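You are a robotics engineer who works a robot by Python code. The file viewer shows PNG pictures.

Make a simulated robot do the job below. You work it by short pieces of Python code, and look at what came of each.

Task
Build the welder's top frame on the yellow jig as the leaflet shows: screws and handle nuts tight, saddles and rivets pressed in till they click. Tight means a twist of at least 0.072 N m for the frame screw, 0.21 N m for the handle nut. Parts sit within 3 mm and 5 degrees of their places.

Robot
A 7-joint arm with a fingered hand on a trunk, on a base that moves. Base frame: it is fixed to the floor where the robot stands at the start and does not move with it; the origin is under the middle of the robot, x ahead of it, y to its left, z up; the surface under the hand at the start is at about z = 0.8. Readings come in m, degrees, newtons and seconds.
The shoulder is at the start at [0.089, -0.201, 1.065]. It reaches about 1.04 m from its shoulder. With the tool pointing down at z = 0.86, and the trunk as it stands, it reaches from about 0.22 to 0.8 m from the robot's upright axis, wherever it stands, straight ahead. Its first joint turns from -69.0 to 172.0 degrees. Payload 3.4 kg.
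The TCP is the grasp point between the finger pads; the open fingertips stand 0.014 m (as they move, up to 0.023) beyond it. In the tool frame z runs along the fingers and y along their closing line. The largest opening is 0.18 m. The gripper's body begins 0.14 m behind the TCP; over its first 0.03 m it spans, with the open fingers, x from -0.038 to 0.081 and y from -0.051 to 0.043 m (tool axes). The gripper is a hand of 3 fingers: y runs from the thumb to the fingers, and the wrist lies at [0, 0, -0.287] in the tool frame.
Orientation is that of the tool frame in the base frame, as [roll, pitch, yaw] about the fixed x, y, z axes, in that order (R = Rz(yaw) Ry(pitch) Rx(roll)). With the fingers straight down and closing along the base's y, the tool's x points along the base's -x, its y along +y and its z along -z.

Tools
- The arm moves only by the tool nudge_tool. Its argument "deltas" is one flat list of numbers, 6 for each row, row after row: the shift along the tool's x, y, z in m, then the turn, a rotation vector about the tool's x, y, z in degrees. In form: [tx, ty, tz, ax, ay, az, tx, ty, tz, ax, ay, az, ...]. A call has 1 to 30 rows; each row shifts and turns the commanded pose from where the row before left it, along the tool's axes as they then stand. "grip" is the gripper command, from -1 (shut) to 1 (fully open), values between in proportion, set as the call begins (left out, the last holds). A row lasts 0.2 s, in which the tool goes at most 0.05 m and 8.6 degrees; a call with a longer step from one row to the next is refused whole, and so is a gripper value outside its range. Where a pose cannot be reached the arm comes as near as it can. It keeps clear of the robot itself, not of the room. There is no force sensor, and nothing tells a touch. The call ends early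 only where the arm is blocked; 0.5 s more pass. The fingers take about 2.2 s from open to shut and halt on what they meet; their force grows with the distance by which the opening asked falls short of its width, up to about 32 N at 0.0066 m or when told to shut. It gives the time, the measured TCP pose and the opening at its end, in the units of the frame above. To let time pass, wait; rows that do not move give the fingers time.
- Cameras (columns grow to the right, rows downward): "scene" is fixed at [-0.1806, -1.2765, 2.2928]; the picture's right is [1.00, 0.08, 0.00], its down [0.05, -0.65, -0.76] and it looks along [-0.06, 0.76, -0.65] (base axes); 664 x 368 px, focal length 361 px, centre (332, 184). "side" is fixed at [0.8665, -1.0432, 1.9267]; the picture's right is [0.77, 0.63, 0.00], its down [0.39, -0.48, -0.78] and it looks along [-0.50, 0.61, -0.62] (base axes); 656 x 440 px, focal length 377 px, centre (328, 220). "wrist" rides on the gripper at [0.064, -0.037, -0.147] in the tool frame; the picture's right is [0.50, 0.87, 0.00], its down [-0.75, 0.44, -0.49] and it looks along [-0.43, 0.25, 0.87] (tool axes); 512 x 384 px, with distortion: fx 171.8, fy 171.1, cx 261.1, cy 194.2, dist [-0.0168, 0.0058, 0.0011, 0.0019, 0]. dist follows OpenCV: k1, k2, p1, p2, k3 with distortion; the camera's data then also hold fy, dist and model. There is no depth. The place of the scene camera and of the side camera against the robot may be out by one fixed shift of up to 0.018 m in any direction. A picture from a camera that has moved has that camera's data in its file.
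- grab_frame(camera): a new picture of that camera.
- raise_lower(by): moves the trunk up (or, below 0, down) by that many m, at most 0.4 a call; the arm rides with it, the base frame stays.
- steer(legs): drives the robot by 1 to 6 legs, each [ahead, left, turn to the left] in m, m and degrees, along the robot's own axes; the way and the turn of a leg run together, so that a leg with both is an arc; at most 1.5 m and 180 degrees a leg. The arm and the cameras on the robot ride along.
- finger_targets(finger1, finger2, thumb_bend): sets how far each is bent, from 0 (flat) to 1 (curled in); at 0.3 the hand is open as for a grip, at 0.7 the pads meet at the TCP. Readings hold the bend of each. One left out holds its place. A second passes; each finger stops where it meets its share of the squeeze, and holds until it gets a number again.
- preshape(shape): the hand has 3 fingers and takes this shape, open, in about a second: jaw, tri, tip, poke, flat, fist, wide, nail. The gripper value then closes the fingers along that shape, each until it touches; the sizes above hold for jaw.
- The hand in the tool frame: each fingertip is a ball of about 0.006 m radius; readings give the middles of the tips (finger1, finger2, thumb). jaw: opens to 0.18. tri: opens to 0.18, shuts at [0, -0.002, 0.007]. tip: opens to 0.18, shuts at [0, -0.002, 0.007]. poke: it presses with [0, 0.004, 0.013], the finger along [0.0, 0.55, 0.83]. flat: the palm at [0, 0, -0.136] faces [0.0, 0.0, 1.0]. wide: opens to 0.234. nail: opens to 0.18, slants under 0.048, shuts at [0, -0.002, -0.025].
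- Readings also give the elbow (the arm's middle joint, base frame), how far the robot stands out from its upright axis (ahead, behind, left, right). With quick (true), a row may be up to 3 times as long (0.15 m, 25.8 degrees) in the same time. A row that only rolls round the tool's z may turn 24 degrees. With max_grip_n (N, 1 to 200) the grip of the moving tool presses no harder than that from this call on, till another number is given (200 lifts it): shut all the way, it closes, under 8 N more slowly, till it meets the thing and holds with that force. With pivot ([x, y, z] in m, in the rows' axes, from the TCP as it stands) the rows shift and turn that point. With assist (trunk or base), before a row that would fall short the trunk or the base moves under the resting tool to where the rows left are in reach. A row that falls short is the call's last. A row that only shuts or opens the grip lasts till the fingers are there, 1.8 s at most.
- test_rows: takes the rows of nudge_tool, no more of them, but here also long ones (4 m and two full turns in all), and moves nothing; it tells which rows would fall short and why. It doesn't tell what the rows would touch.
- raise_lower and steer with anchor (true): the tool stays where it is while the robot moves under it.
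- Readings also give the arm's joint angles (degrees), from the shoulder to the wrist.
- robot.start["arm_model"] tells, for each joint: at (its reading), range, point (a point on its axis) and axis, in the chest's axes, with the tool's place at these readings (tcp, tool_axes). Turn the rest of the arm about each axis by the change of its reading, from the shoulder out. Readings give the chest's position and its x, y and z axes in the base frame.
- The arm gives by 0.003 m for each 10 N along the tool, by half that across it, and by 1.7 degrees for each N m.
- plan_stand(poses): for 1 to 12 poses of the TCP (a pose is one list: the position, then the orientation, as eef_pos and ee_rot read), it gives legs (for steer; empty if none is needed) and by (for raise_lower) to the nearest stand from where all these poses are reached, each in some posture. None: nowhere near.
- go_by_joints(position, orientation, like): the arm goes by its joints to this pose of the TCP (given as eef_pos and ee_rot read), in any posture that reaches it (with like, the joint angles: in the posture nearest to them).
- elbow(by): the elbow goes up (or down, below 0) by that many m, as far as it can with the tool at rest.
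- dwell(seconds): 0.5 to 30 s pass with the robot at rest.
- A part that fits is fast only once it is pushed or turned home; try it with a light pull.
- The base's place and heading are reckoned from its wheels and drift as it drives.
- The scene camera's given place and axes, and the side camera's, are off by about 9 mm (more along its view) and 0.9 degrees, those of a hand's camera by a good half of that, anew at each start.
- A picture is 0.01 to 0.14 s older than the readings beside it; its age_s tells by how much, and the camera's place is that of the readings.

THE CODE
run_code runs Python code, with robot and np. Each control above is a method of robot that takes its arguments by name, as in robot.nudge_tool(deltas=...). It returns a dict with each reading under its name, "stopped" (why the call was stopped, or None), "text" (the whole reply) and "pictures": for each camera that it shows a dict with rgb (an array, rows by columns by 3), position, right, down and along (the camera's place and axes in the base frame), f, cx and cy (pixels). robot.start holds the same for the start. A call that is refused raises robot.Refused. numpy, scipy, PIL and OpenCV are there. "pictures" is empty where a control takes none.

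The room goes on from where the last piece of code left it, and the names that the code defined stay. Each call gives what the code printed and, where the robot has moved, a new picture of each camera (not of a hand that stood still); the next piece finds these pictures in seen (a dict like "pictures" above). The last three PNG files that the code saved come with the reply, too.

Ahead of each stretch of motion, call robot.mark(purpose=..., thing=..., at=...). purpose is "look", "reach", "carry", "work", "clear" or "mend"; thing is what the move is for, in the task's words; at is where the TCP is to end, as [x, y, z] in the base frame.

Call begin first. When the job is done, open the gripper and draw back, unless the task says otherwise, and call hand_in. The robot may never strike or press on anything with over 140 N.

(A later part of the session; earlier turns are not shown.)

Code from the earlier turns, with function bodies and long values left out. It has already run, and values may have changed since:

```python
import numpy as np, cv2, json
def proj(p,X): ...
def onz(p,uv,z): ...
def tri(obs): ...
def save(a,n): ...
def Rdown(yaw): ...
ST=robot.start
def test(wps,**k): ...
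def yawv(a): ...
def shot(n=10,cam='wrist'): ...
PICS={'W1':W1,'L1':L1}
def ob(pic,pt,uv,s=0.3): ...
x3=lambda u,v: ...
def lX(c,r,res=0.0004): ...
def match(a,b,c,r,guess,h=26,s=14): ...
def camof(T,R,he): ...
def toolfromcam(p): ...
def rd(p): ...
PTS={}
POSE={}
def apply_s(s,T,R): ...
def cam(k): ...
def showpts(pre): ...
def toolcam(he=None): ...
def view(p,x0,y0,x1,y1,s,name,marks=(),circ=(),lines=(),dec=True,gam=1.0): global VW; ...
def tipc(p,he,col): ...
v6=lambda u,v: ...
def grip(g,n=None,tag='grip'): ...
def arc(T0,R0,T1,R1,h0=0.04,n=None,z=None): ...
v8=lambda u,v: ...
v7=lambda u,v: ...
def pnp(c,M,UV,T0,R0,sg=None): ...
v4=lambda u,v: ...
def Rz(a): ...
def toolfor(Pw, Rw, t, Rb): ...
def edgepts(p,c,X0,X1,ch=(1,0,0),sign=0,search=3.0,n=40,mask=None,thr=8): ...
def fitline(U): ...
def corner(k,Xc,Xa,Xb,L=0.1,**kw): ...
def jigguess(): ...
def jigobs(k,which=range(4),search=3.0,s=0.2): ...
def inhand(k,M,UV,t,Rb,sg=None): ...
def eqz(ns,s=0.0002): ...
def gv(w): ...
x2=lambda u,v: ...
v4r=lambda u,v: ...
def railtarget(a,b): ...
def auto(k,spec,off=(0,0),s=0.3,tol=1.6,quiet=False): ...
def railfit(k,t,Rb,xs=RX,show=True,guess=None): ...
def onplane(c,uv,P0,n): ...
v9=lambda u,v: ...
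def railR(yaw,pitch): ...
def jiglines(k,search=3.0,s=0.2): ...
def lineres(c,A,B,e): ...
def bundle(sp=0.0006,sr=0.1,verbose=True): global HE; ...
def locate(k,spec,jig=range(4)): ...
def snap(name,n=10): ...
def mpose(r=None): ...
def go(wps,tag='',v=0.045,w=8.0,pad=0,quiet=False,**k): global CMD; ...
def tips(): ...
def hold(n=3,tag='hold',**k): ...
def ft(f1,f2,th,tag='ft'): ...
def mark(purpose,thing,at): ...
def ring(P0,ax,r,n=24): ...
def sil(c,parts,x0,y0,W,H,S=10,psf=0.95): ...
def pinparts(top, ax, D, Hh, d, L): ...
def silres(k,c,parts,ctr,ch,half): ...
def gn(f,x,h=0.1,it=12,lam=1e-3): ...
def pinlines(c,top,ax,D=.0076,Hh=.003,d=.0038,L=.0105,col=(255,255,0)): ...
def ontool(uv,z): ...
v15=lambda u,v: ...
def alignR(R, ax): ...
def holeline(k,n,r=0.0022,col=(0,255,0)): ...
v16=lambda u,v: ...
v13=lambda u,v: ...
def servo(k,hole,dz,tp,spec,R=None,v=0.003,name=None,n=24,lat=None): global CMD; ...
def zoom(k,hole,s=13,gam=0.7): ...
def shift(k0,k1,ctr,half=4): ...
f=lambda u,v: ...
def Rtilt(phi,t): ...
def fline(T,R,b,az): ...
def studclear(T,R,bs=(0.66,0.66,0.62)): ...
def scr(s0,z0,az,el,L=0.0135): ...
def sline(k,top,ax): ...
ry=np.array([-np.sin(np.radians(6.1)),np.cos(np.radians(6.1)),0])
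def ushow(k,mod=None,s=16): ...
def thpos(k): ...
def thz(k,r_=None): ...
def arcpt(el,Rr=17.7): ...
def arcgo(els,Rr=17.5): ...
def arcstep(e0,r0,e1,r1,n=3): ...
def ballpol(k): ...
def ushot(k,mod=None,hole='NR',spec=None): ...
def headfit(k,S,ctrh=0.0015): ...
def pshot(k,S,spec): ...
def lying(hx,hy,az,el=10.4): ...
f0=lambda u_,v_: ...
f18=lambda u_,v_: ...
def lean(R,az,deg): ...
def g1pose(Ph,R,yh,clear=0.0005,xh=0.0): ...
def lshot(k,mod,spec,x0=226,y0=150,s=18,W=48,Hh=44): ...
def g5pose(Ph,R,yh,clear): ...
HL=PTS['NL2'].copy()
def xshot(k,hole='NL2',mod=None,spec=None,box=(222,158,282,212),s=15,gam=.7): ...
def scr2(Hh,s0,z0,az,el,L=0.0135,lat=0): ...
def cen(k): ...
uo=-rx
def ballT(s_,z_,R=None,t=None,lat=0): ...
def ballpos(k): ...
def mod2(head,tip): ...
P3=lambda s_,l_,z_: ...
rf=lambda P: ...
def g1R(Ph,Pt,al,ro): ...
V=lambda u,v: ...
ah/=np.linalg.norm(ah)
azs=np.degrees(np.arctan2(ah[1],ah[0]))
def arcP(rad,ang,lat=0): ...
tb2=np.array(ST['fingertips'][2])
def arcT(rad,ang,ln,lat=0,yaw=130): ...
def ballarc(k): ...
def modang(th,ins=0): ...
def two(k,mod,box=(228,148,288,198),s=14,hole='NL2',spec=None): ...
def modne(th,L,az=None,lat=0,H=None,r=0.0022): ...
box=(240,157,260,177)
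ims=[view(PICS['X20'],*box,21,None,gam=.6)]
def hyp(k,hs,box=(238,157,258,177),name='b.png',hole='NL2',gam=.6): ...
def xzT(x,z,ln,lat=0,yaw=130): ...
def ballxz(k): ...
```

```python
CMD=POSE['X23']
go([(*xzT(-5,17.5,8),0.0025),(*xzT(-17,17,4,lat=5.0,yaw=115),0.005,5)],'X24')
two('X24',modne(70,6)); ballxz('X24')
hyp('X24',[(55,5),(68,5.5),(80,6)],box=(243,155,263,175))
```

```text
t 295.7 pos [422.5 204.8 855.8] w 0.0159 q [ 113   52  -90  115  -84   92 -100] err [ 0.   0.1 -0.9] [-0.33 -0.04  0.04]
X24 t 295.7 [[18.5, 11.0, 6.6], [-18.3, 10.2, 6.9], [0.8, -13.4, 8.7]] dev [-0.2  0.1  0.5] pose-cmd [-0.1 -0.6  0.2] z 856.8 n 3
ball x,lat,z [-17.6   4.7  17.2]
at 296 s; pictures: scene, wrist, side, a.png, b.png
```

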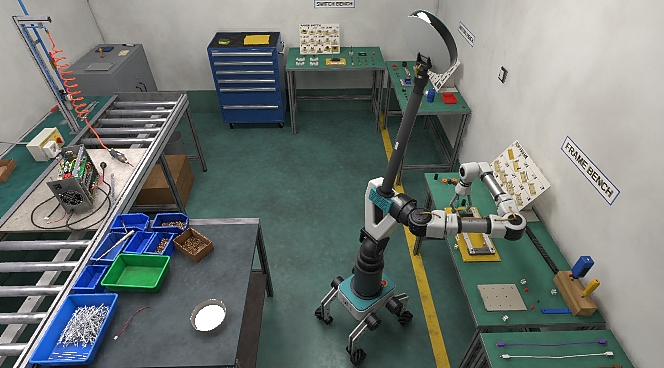

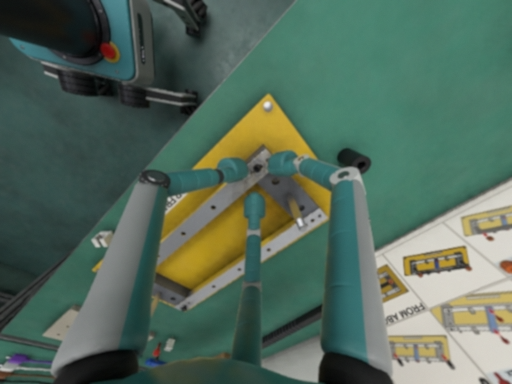

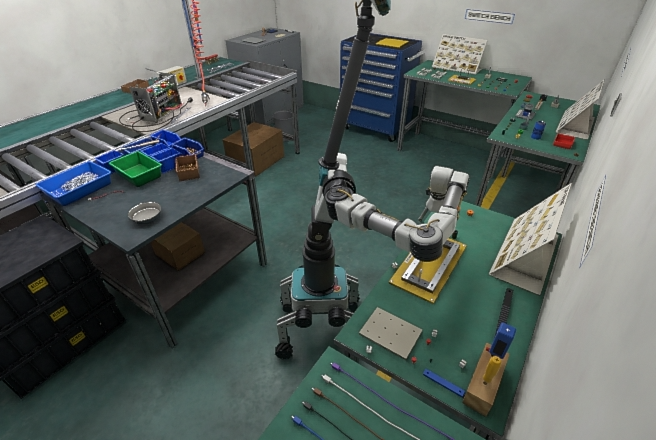

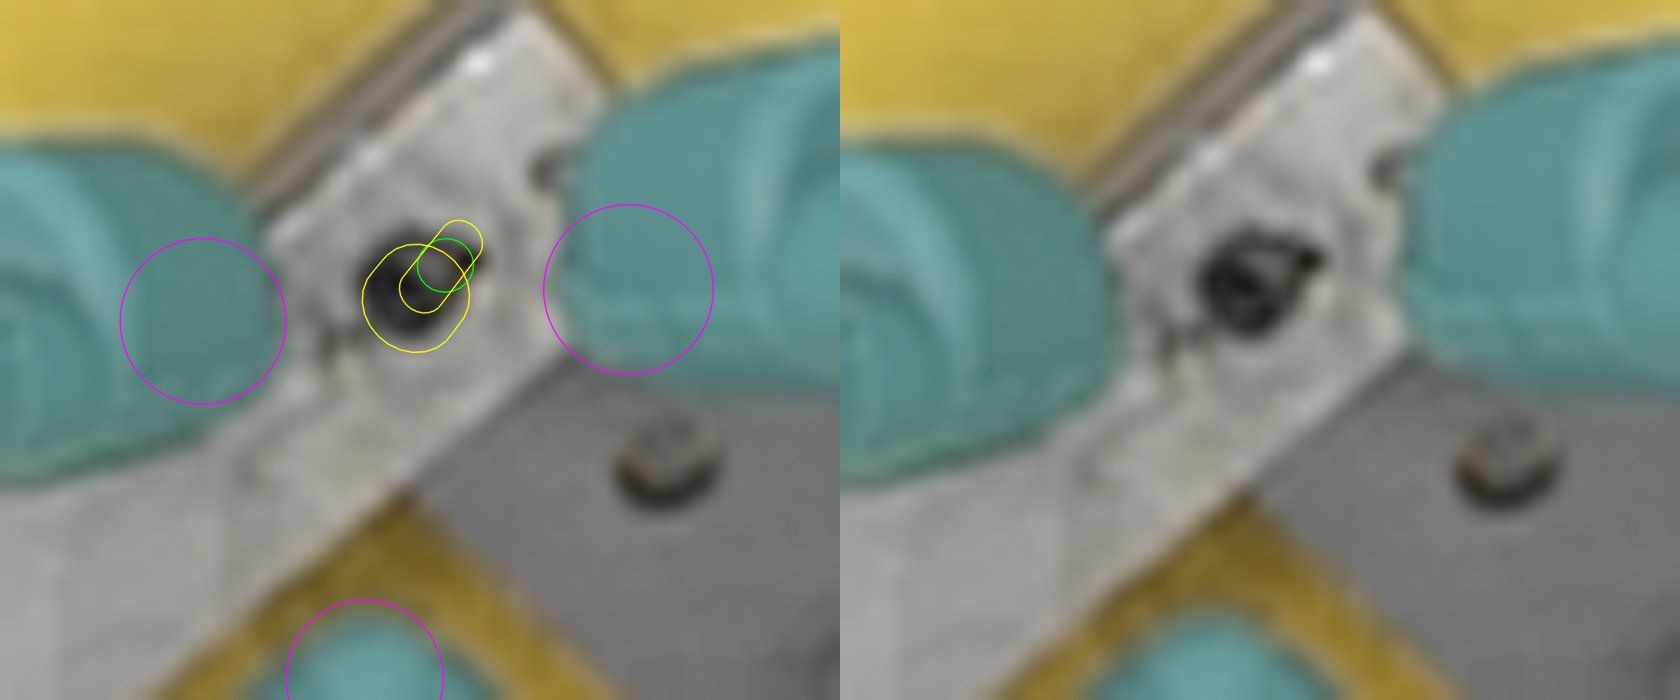

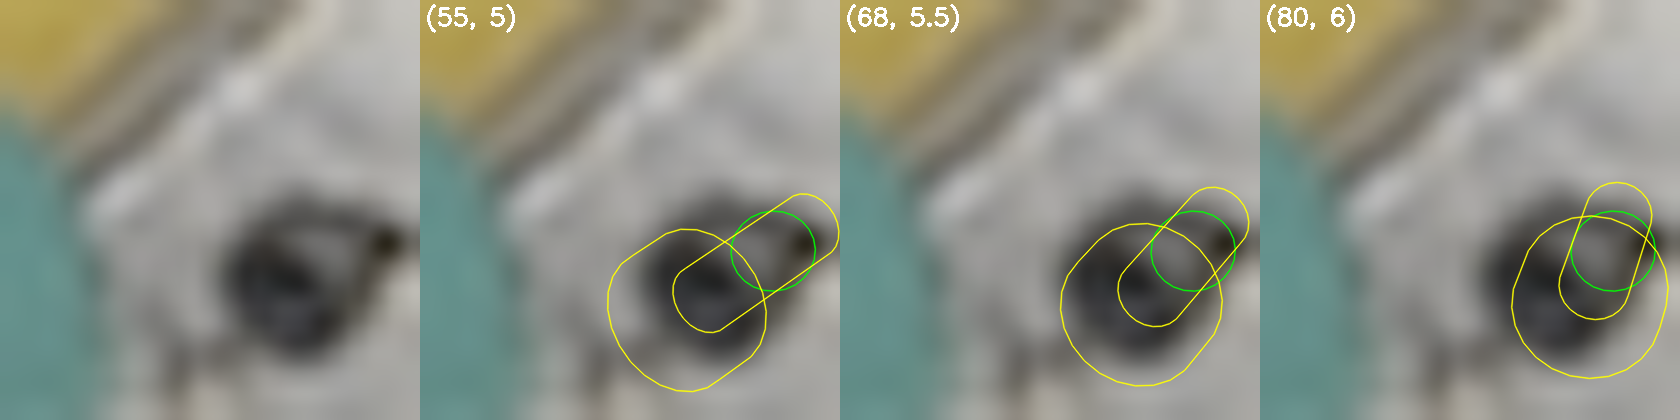

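```python
c=cam('X24'); V=lambda u,v:np.array([243+(u+.5)/21-.5,155+(v+.5)/21-.5])
for z in (5,6,7): print(z,rf(onz(c,V(283,293),HL[2]+z*1e-3)))
ft(0.70,0.70,0.640)
print(tips())
R12=Rdown(97)
nt=np.array([0,-0.0040,0.0073])
CMD=POSE['X24']
Ta=HL+[0,0,0.0150]-R12@nt-uo*0.001
print(np.array(studclear(Ta,R12,(0.7,0.7,0.64))[1]))
mark('mend','frame screw',Ta)
go([(Ta,R12,0.004,5)],'X25',max_grip_n=4)
two('X25',None)
c=cam('X25'); T,R=POSE['X25']
for t in ST['fingertips']: print(rf(T+R@np.array(t)))
```

```text
5 [ 2.2 -3.1  5. ]
6 [ 2.5 -2.9  6. ]
7 [ 2.8 -2.7  7. ]
t 296.9 None w 0.0098 bend [0.69, 0.69, 0.64] tips [[6.1, 4.3, 6.7], [-8.0, 4.2, 6.3], [0.3, -19.6, 7.0]] err [ 0.   0.2 -1.2]
[[6.1, 4.3, 6.7], [-8.0, 4.2, 6.3], [0.3, -19.6, 7.0]]
[39.9 41.  66.2]
t 298.2 pos [427.  213.3 852.3] w 0.0094 q [112  49 -90 109 -82  94 -84] err [-0.6 -0.4 -0.3] [ 0.11  0.24 -0.3 ]
X25 t 298.2 [[5.8, 4.1, 6.5], [-5.4, 2.8, 7.3], [0.3, -19.6, 7.0]] dev [-0.1 -0.3  0.5] pose-cmd [-0.7 -0.4  0.5] z 853.1 n 2
[-8.2  5.6 16.3]
[-7.1 -5.6 15.5]
[15.4 -0.2 15.9]
at 298 s; pictures: scene, wrist, side, a.png
```

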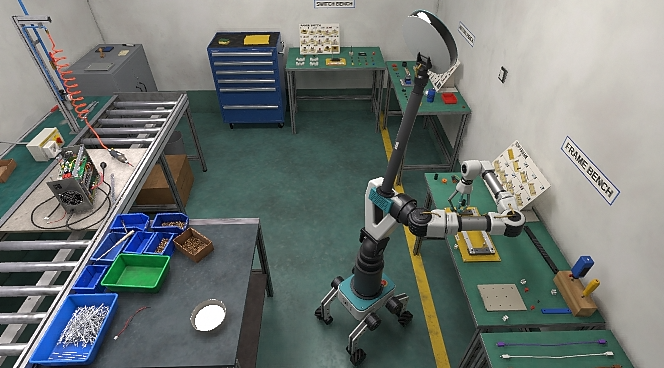

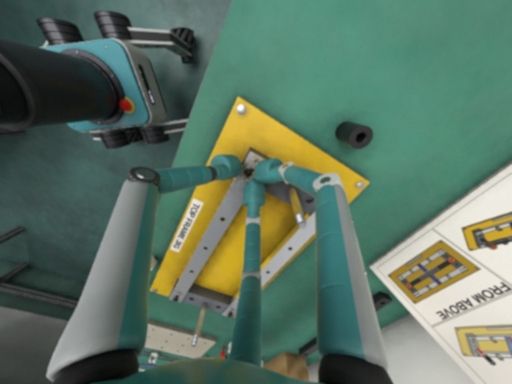

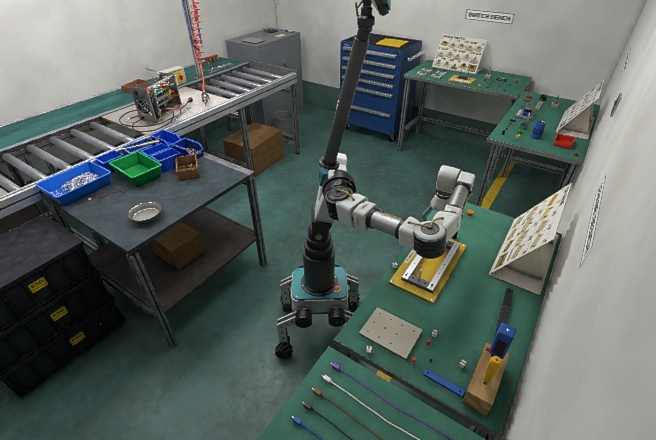

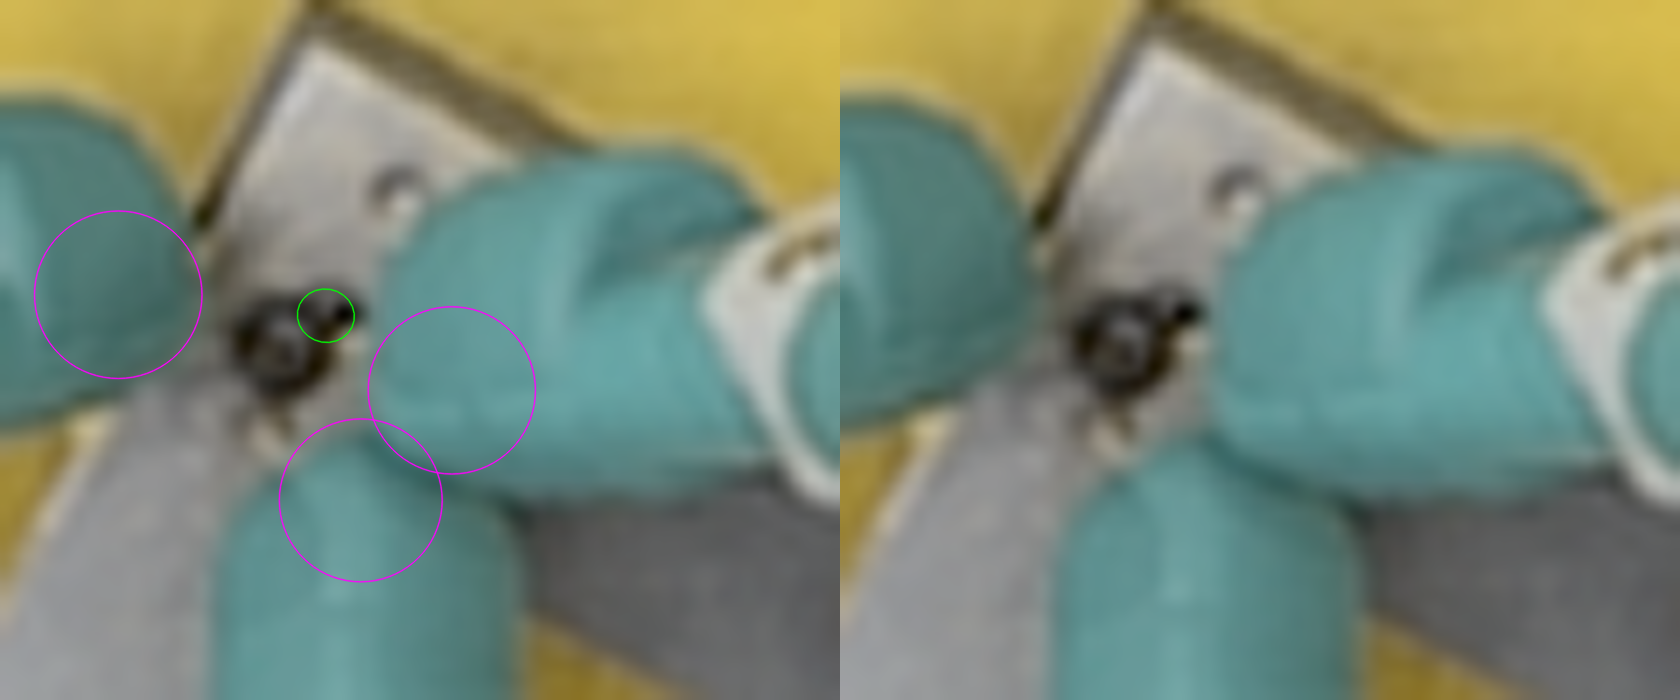

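```python
CMD=POSE['X25']; T,R=CMD
Tb=T+[0,0,-0.0089]+ry*0.0003
go([(Tb,R12,0.003)],'X26')
two('X26',None)
T,R=POSE['X26']
for t in ST['fingertips']: print(rf(T+R@np.array(t)))
c=cam('X25'); V=lambda u,v:np.array([228+(u+.5)/14-.5,148+(v+.5)/14-.5])
X,e=tri([(c,V(283,355)),(cam('X24'),np.array([243+283.5/21-.5,155+293.5/21-.5]))]); print(rf(X),e)
```

```text
t 299.3 pos [428.2 214.1 844.9] w 0.0094 q [112  49 -91 109 -83  94 -84] err [1.4 0.5 0.8] [ 0.22  0.15 -0.3 ]
X26 t 299.3 [[5.8, 4.1, 6.5], [-5.4, 2.8, 7.3], [0.3, -19.6, 7.0]] dev [-0.4  0.2  0.3] pose-cmd [1.2 0.5 0.7] z 844.9 n 2
[-9.5  6.3  8.2]
[-8.4 -4.9  7.3]
[14.1  0.5  7.7]
[ 1.5 -3.6  2.5] [array([0. , 0.1]), array([ 0. , -0.1])]
at 299 s; pictures: scene, wrist, side, a.png
```

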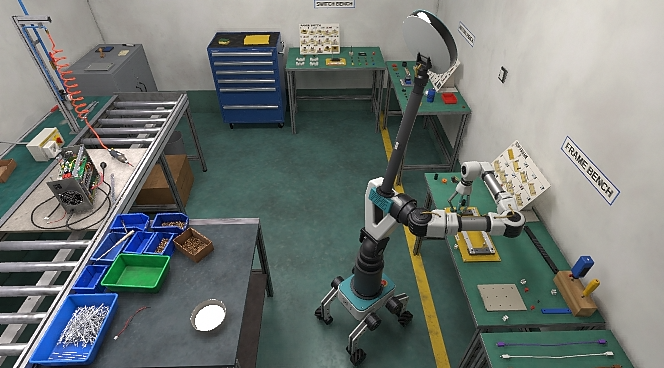

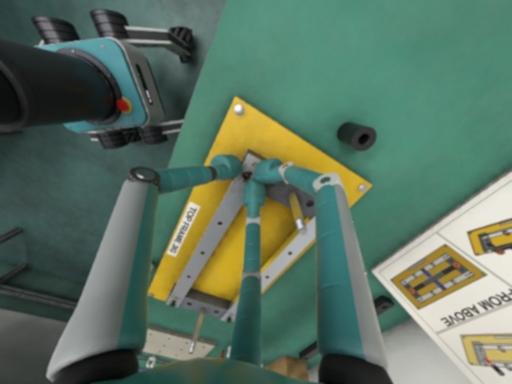

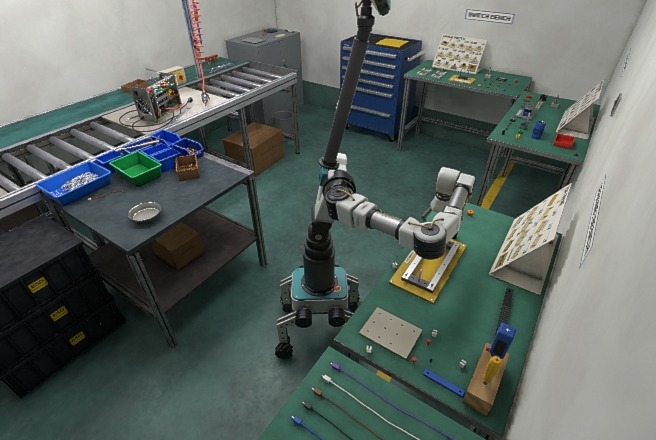

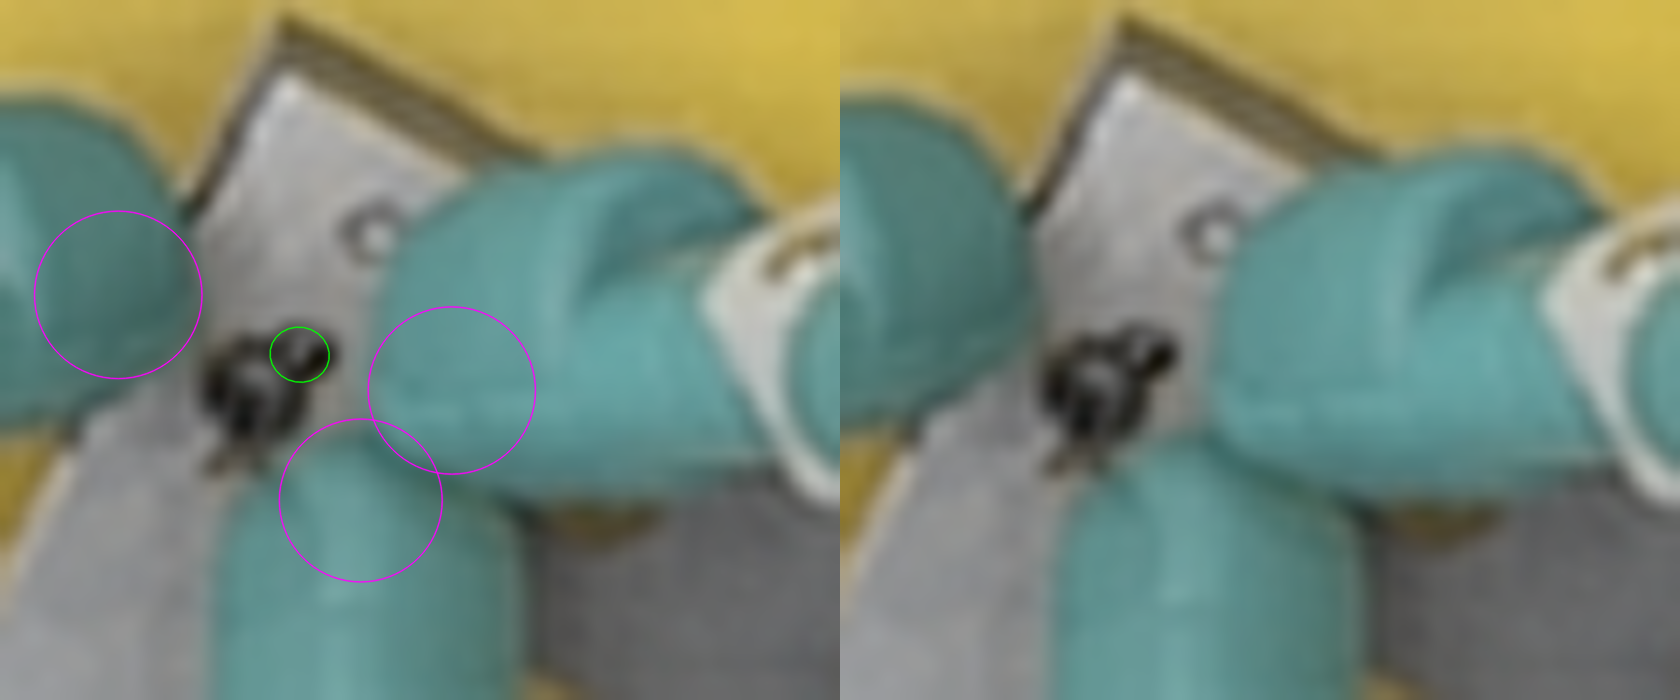

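```python
CMD=POSE['X26']; T,R=CMD
Tb=T+uo*0.0014-ry*0.0034+[0,0,-0.0006]
go([(Tb,R12,0.002)],'X27')
ft(0.70,0.70,0.715)
hold(2)
two('X27',None)
T,R=POSE['X27']
for t in ST['fingertips']: print(rf(T+R@np.array(t)))
```

```text
t 300.1 pos [426.  212.6 844.7] w 0.009 q [112  49 -91 110 -83  94 -84] err [-1.   2.   0.4] [ 0.29 -0.44  0.2 ]
t 301.5 None w 0.0042 bend [0.7, 0.7, 0.67] tips [[6.4, 3.8, 7.1], [-4.5, 2.8, 7.0], [-0.4, -14.6, 7.9]] err [0.5 1.3 0.7]
t 302.0 w 0.0042 tips [[6.4, 3.8, 7.1], [-4.5, 2.8, 7.0], [-0.4, -14.6, 7.9]] err [0.4 1.4 0.7]
X27 t 302.0 [[6.4, 3.8, 7.1], [-4.5, 2.8, 7.0], [-0.4, -14.6, 7.9]] dev [-0.4 -0.7 -0.3] pose-cmd [-0.3  0.2  0.7] z 845.0 n 2
[-7.5  3.8  7.7]
[-6.7 -7.1  7.8]
[10.7 -3.4  6.8]
at 302 s; pictures: scene, wrist, side, a.png
```

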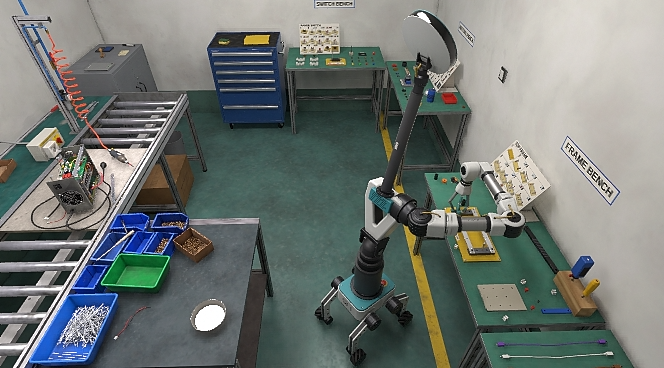

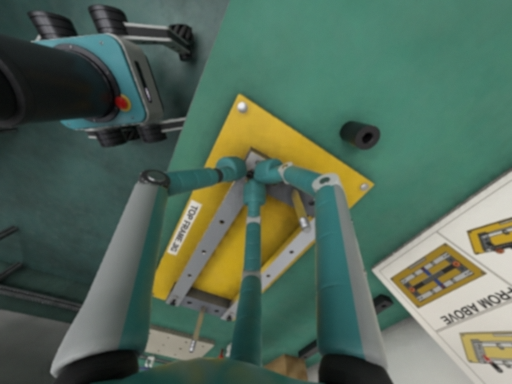

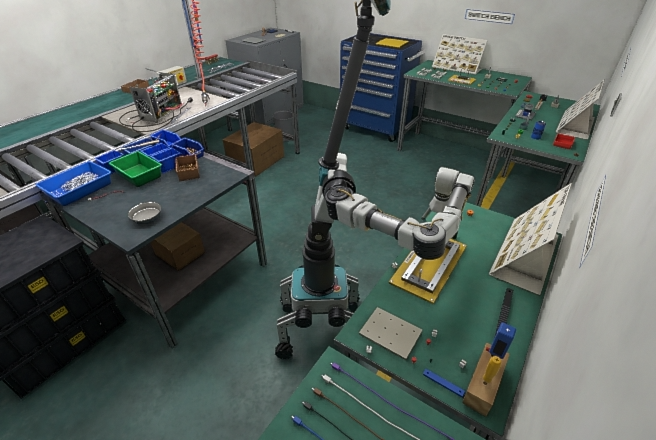

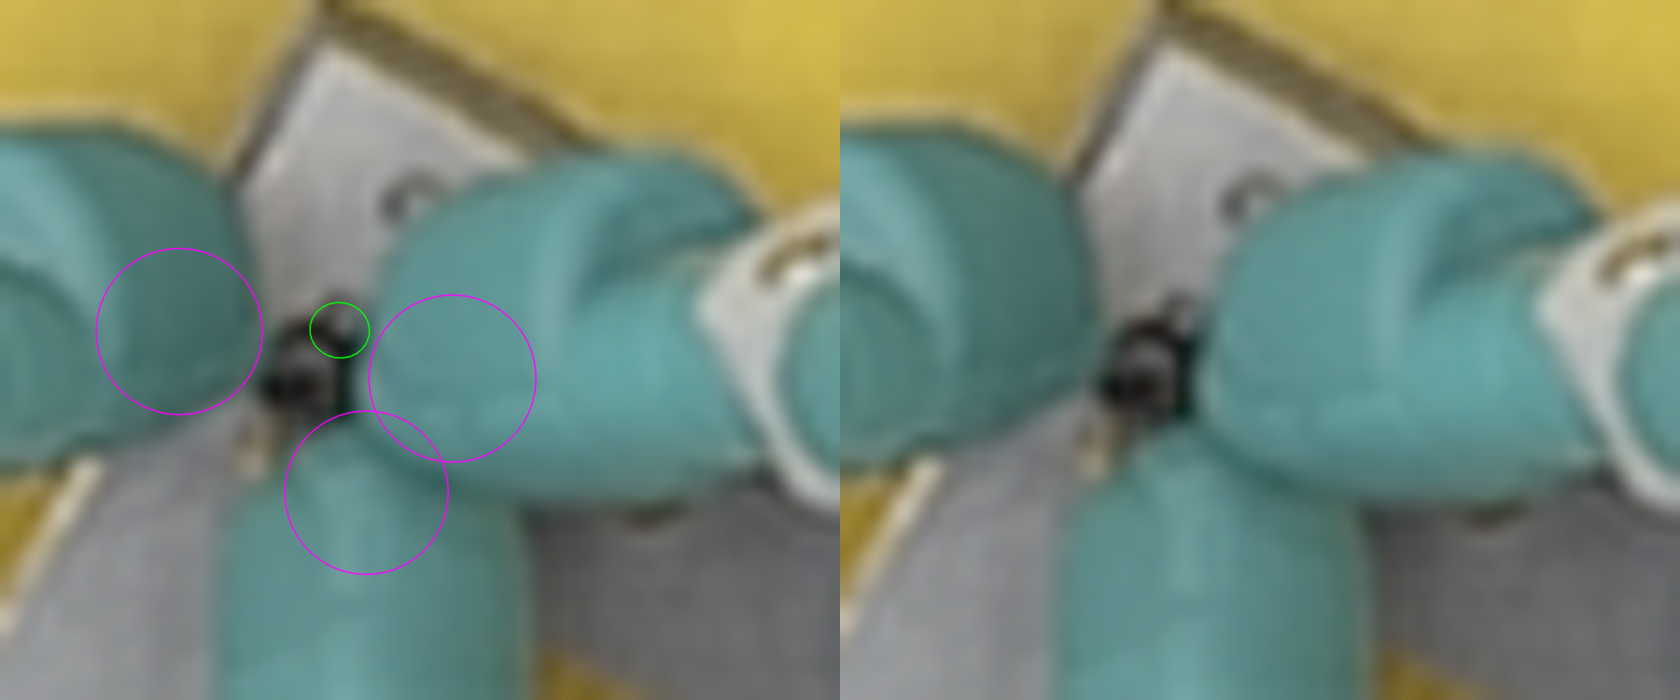

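```python
c=cam('X27'); V=lambda u,v:np.array([228+(u+.5)/14-.5,148+(v+.5)/14-.5])
for z in (3,5,7): print(z,rf(onz(c,V(312,372),HL[2]+z*1e-3)))
CMD=POSE['X27']; T,R=CMD
Tb=T-uo*0.0012+ry*0.0029+[0,0,-0.0003]
go([(Tb,R12,0.001)],'X28')
two('X28',modne(90,6.5,r=0.0018))
T,R=POSE['X28']
for t in ST['fingertips']: print(rf(T+R@np.array(t)))
```

```text
3 [ 0.5 -2.8  3. ]
5 [ 0.8 -2.   5. ]
7 [ 1.1 -1.2  7. ]
t 303.3 pos [426.3 213.7 844.8] w 0.004 q [112  49 -90 110 -83  94 -85] err [-1.3 -0.1  0.1] [0.   0.23 0.3 ]
X28 t 303.3 [[6.4, 3.8, 7.1], [-6.8, 3.1, 6.8], [0.4, -14.2, 8.0]] dev [-0.3 -0.8  0.1] pose-cmd [-0.7 -1.   0.3] z 845.0 n 2
[-7.8  5.8  7.7]
[-7.4 -7.4  8. ]
[10.1 -0.6  6.8]
at 303 s; pictures: scene, wrist, side, a.png
```

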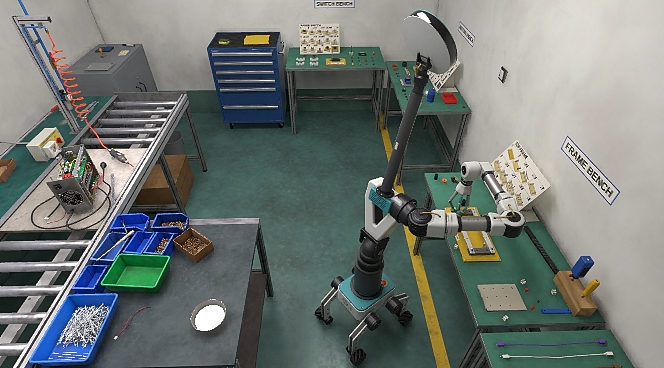

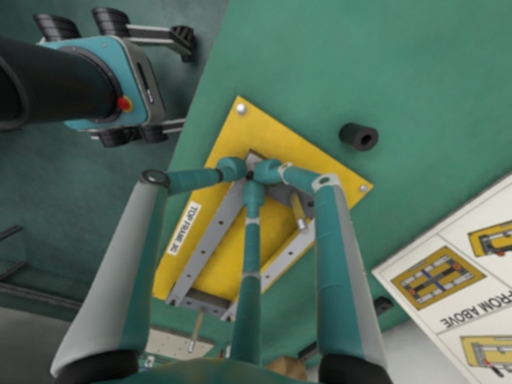

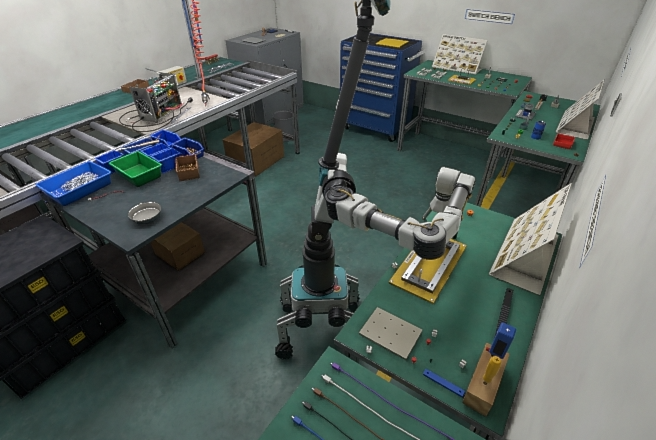

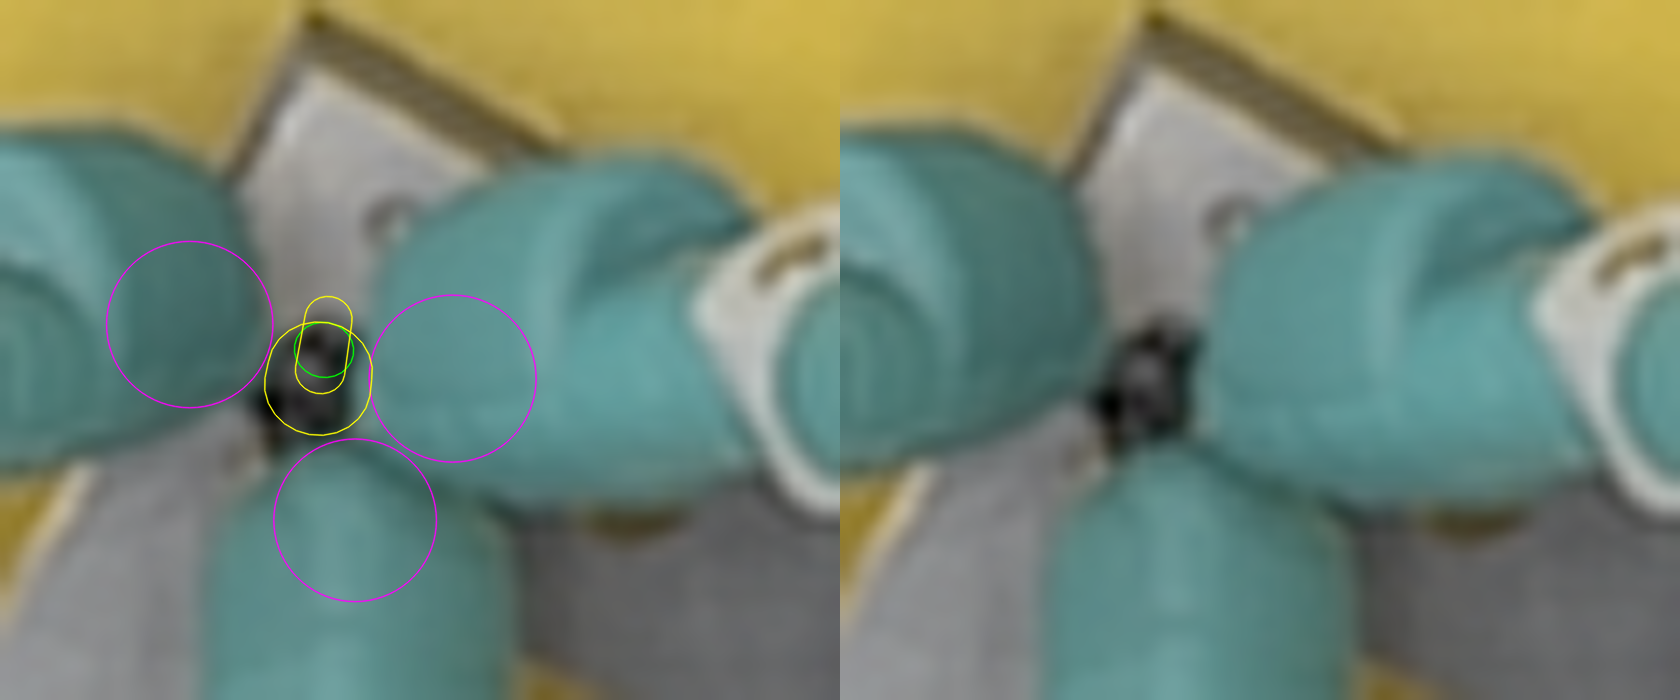

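```python
CMD=POSE['X28']; T,R=CMD
Tb=T-uo*0.0005+ry*0.0022+[0,0,-0.0002]
go([(Tb,R12,0.001)],'X29')
two('X29',modne(90,6.5,r=0.0018),box=(236,158,266,188),s=26)
T,R=POSE['X29']
for t in ST['fingertips']: print(rf(T+R@np.array(t)))
```

```text
t 304.1 pos [427.8 214.3 844.6] w 0.0039 q [112  49 -90 110 -83  94 -84] err [ 0.7 -0.8 -0.2] [-0.06 -0.08 -0.3 ]
X29 t 304.1 [[4.9, 4.6, 6.5], [-6.8, 3.1, 6.8], [0.4, -14.2, 8.0]] dev [-0.7 -0.1  0.2] pose-cmd [-0.1 -1.1  0. ] z 844.9 n 2
[-9.   5.3  8.1]
[-7.6 -6.4  7.8]
[9.8 0.6 6.6]
at 304 s; pictures: scene, wrist, side, a.png
```

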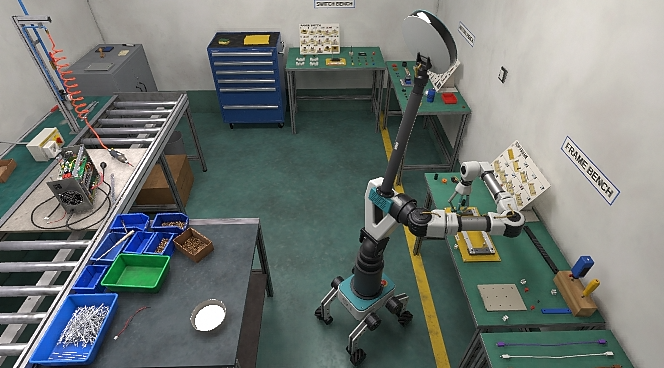

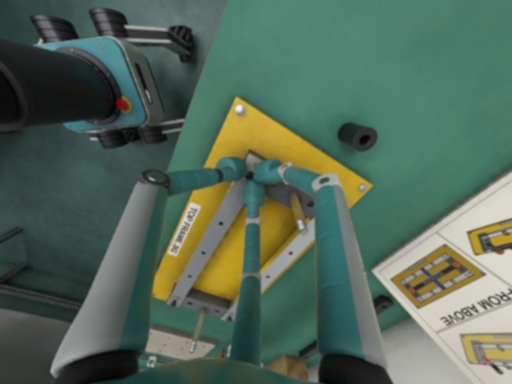

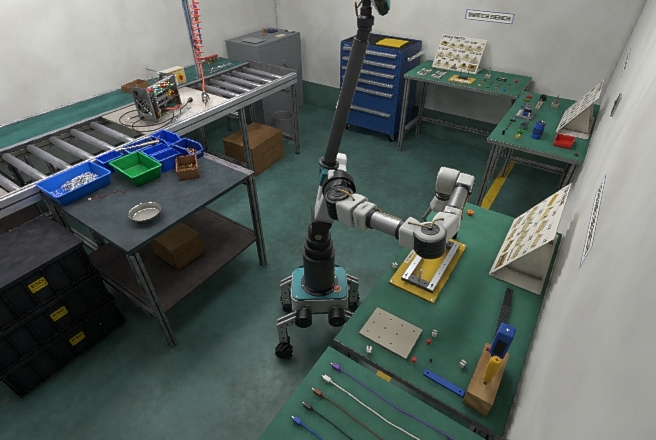

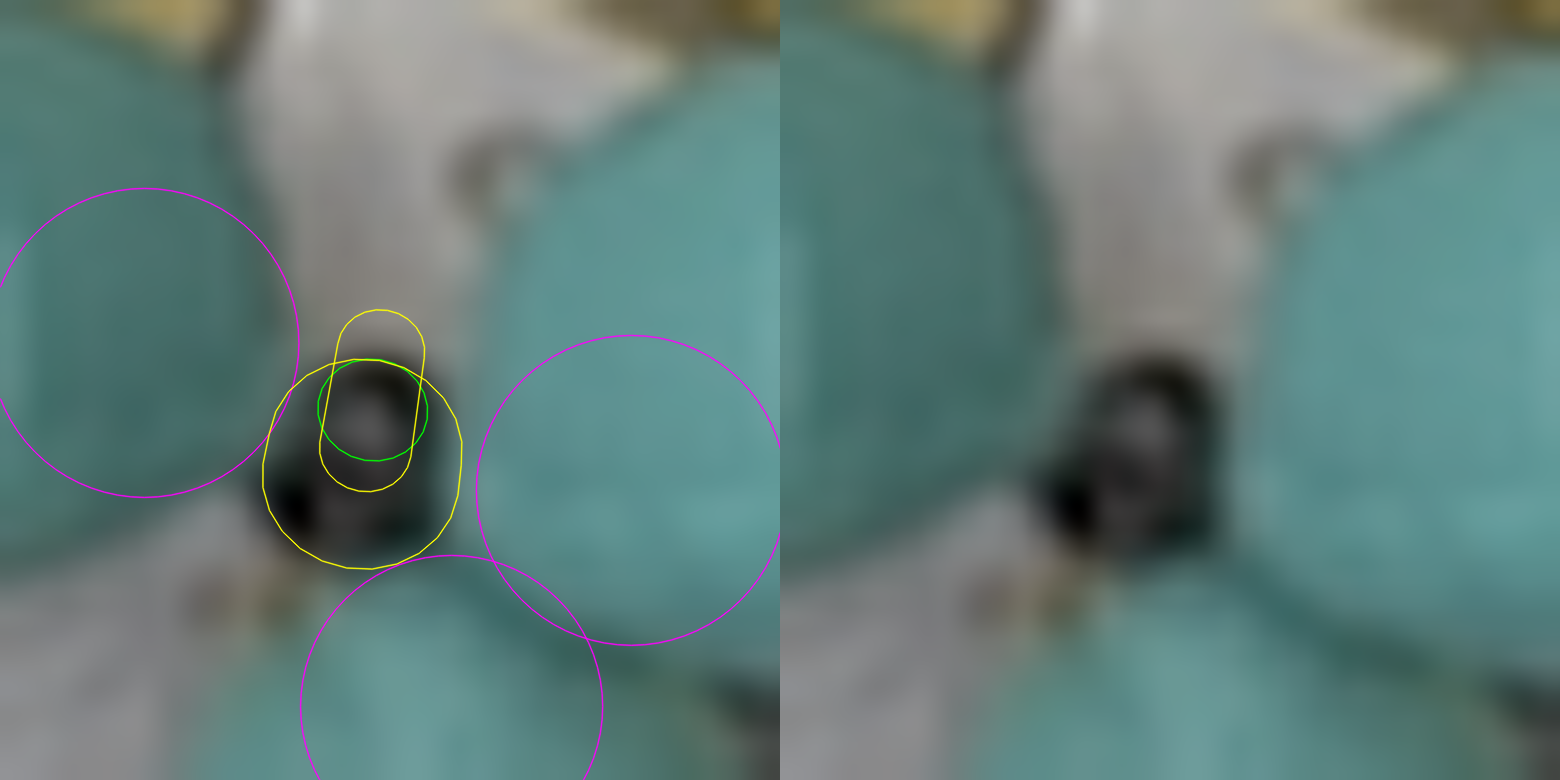

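```python
CMD=POSE['X29']; T,R=CMD
Tb=T-uo*0.0004+ry*0.0010+[0,0,-0.0001]
go([(Tb,R12,0.001)],'X30')
a=xshot('X30',mod=modne(90,6.5,r=0.0018),box=(236,158,266,188),s=20)
mark('clear','frame screw',Tb+[0,0,0.012])
ft(0.665,0.665,0.645)
b=xshot('X31',mod=modne(90,6.5,r=0.0018),box=(236,158,266,188),s=20)
save(np.hstack([a,b,view(PICS['X31'],236,158,266,188,20,None,gam=.6)]),'a.png')
```

```text
t 304.6 pos [427.5 215.3 844.1] w 0.004 q [112  49 -90 109 -83  94 -84] err [ 0.2  0.3 -0.6] [-0.06 -0.08 -0.3 ]
X30 t 304.6 [[4.6, 3.1, 7.6], [-5.9, 3.3, 6.9], [-0.5, -15.6, 8.0]] dev [0.  0.4 0.3] pose-cmd [0.2 0.4 0.1] z 844.8 n 2
t 306.0 None w 0.0162 bend [0.67, 0.67, 0.64] tips [[11.7, 7.2, 6.7], [-11.1, 6.1, 5.6], [0.6, -22.1, 7.8]] err [ 0.8  2.  -1.4]
X31 t 306.0 [[11.7, 7.2, 6.7], [-11.1, 6.1, 5.6], [0.6, -22.1, 7.8]] dev [-0.   0.4  0.1] pose-cmd [ 0.7  1.8 -0.8] z 844.0 n 3
at 306 s; pictures: scene, wrist, side, a.png
```

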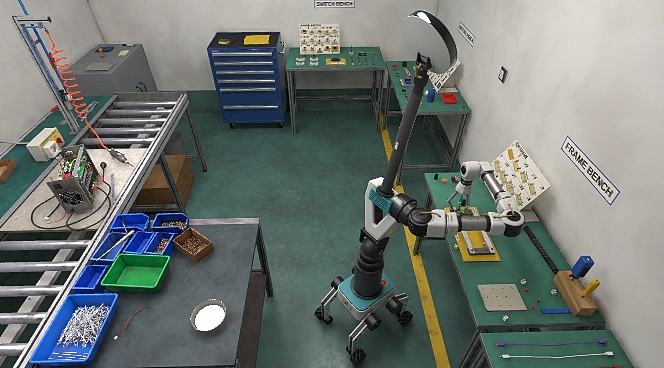

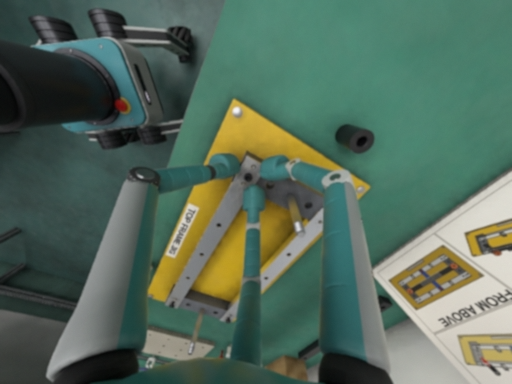

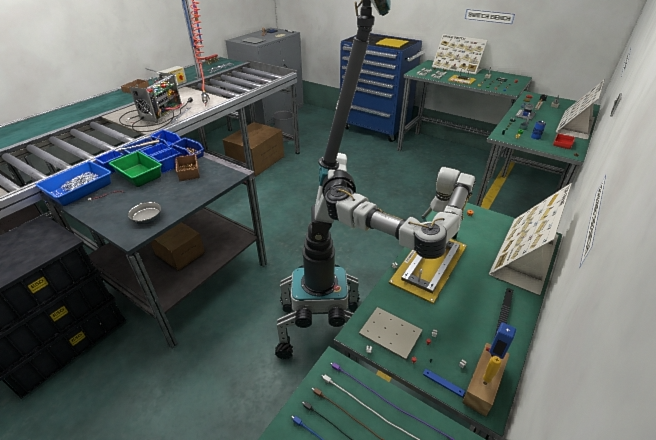

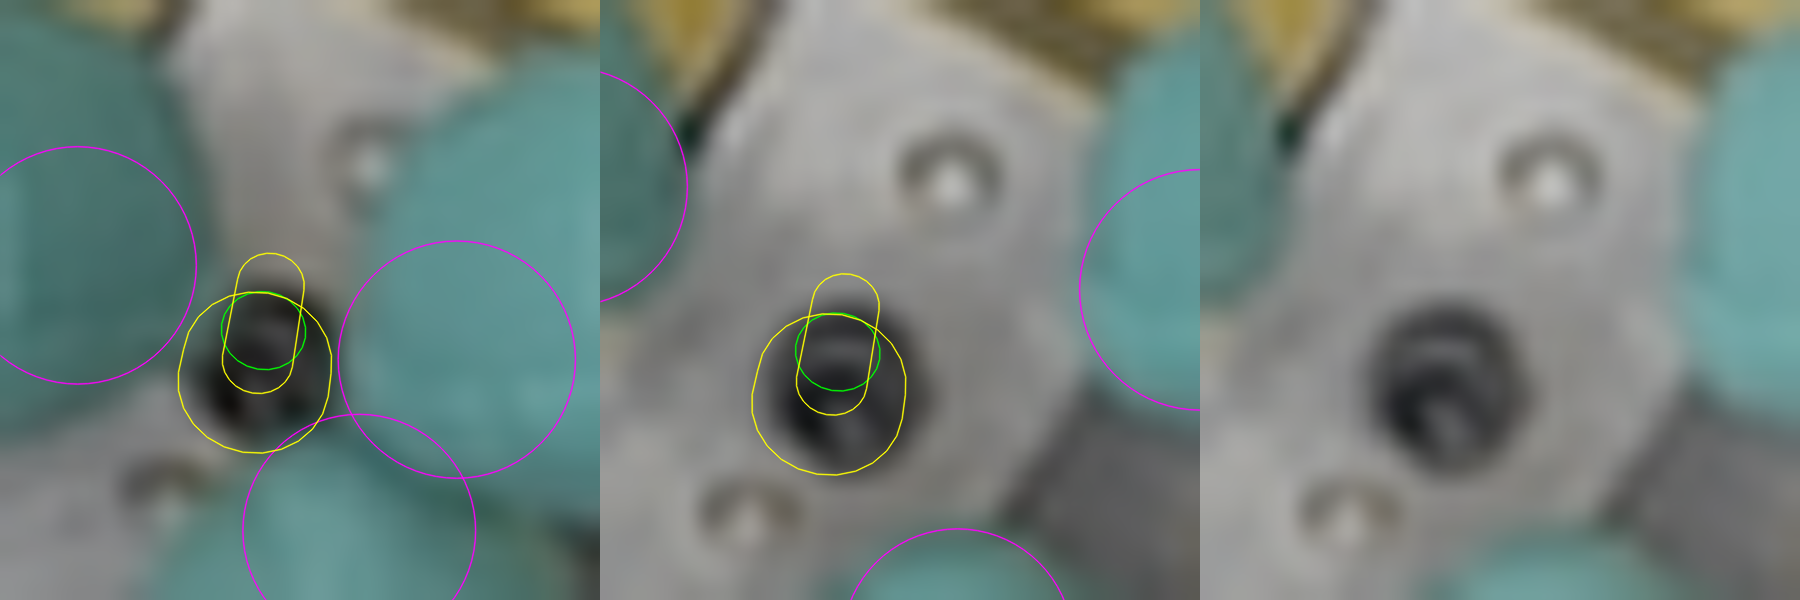

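```python
V=lambda u,v:np.array([236+(u+.5)/20-.5,158+(v+.5)/20-.5])
c=cam('X31'); hNL=onz(c,V(248,390),HL[2]+.0052); print('NL head',rf(hNL),'dowels',rf(onz(c,V(350,182),HL[2]+.002)),rf(onz(c,V(150,522),HL[2]+.002)))
CMD=POSE['X31']; T,R=CMD
NRh=np.array([.4534,-.0621,.8352]); HR=PTS['NR'].copy(); print(np.round(HR*1e3,1))
Ta=np.r_[NRh[:2],HR[2]+0.020]-R12@nt-uo*0.0005
wps=[(T+[0,0,0.014],R12,0.007),(T+[0,0,0.025]-ry*0.03+uo*0.004,R12,0.025),(Ta+[0,0,0.01]+ry*0.03+uo*0.004,R12,0.045),(Ta,R12,0.02)]
test(wps)
mark('mend','frame screw',Ta)
go(wps,'Y0')
ft(0.70,0.70,0.64)
snap('Y0',32); c=cam('Y0')
marks=[(proj(c,PTS[n]),(255,0,0)) for n in ('Fr','Fm','Fl','Nr2','Nm2','Nl2','FR','FL','NL2')]
view(PICS['Y0'],0,0,512,384,3,'b.png',marks=marks)
view(PICS['Y0'],228,148,288,198,16,'a.png',lines=holeline('Y0','NR'),gam=.7)
```

```text
NL head [-0.8  0.6  5.2] dowels [-0.2 11.8  2. ] [ -0.4 -10.1   2. ]
[452.  -58.1 830.1]
11 rows: every row is in reach
fingertips at the last pose, as now bent (base frame): [[0.464, -0.055, 0.849], [0.466, -0.077, 0.849], [0.437, -0.07, 0.848]]
t 308.8 pos [458.2 -60.8 856.3] w 0.0184 q [ 113   96  -85  129  -81  103 -112] err [ 0.3  0.7 -1.2] [-0.01  0.33  0.3 ]
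t 310.1 None w 0.0128 bend [0.68, 0.7, 0.64] tips [[10.0, 5.9, 7.3], [-6.7, 2.7, 7.8], [-0.5, -20.2, 7.0]] err [2.2 0.6 0.2]
at 310 s; pictures: scene, wrist, side, b.png, a.png
```

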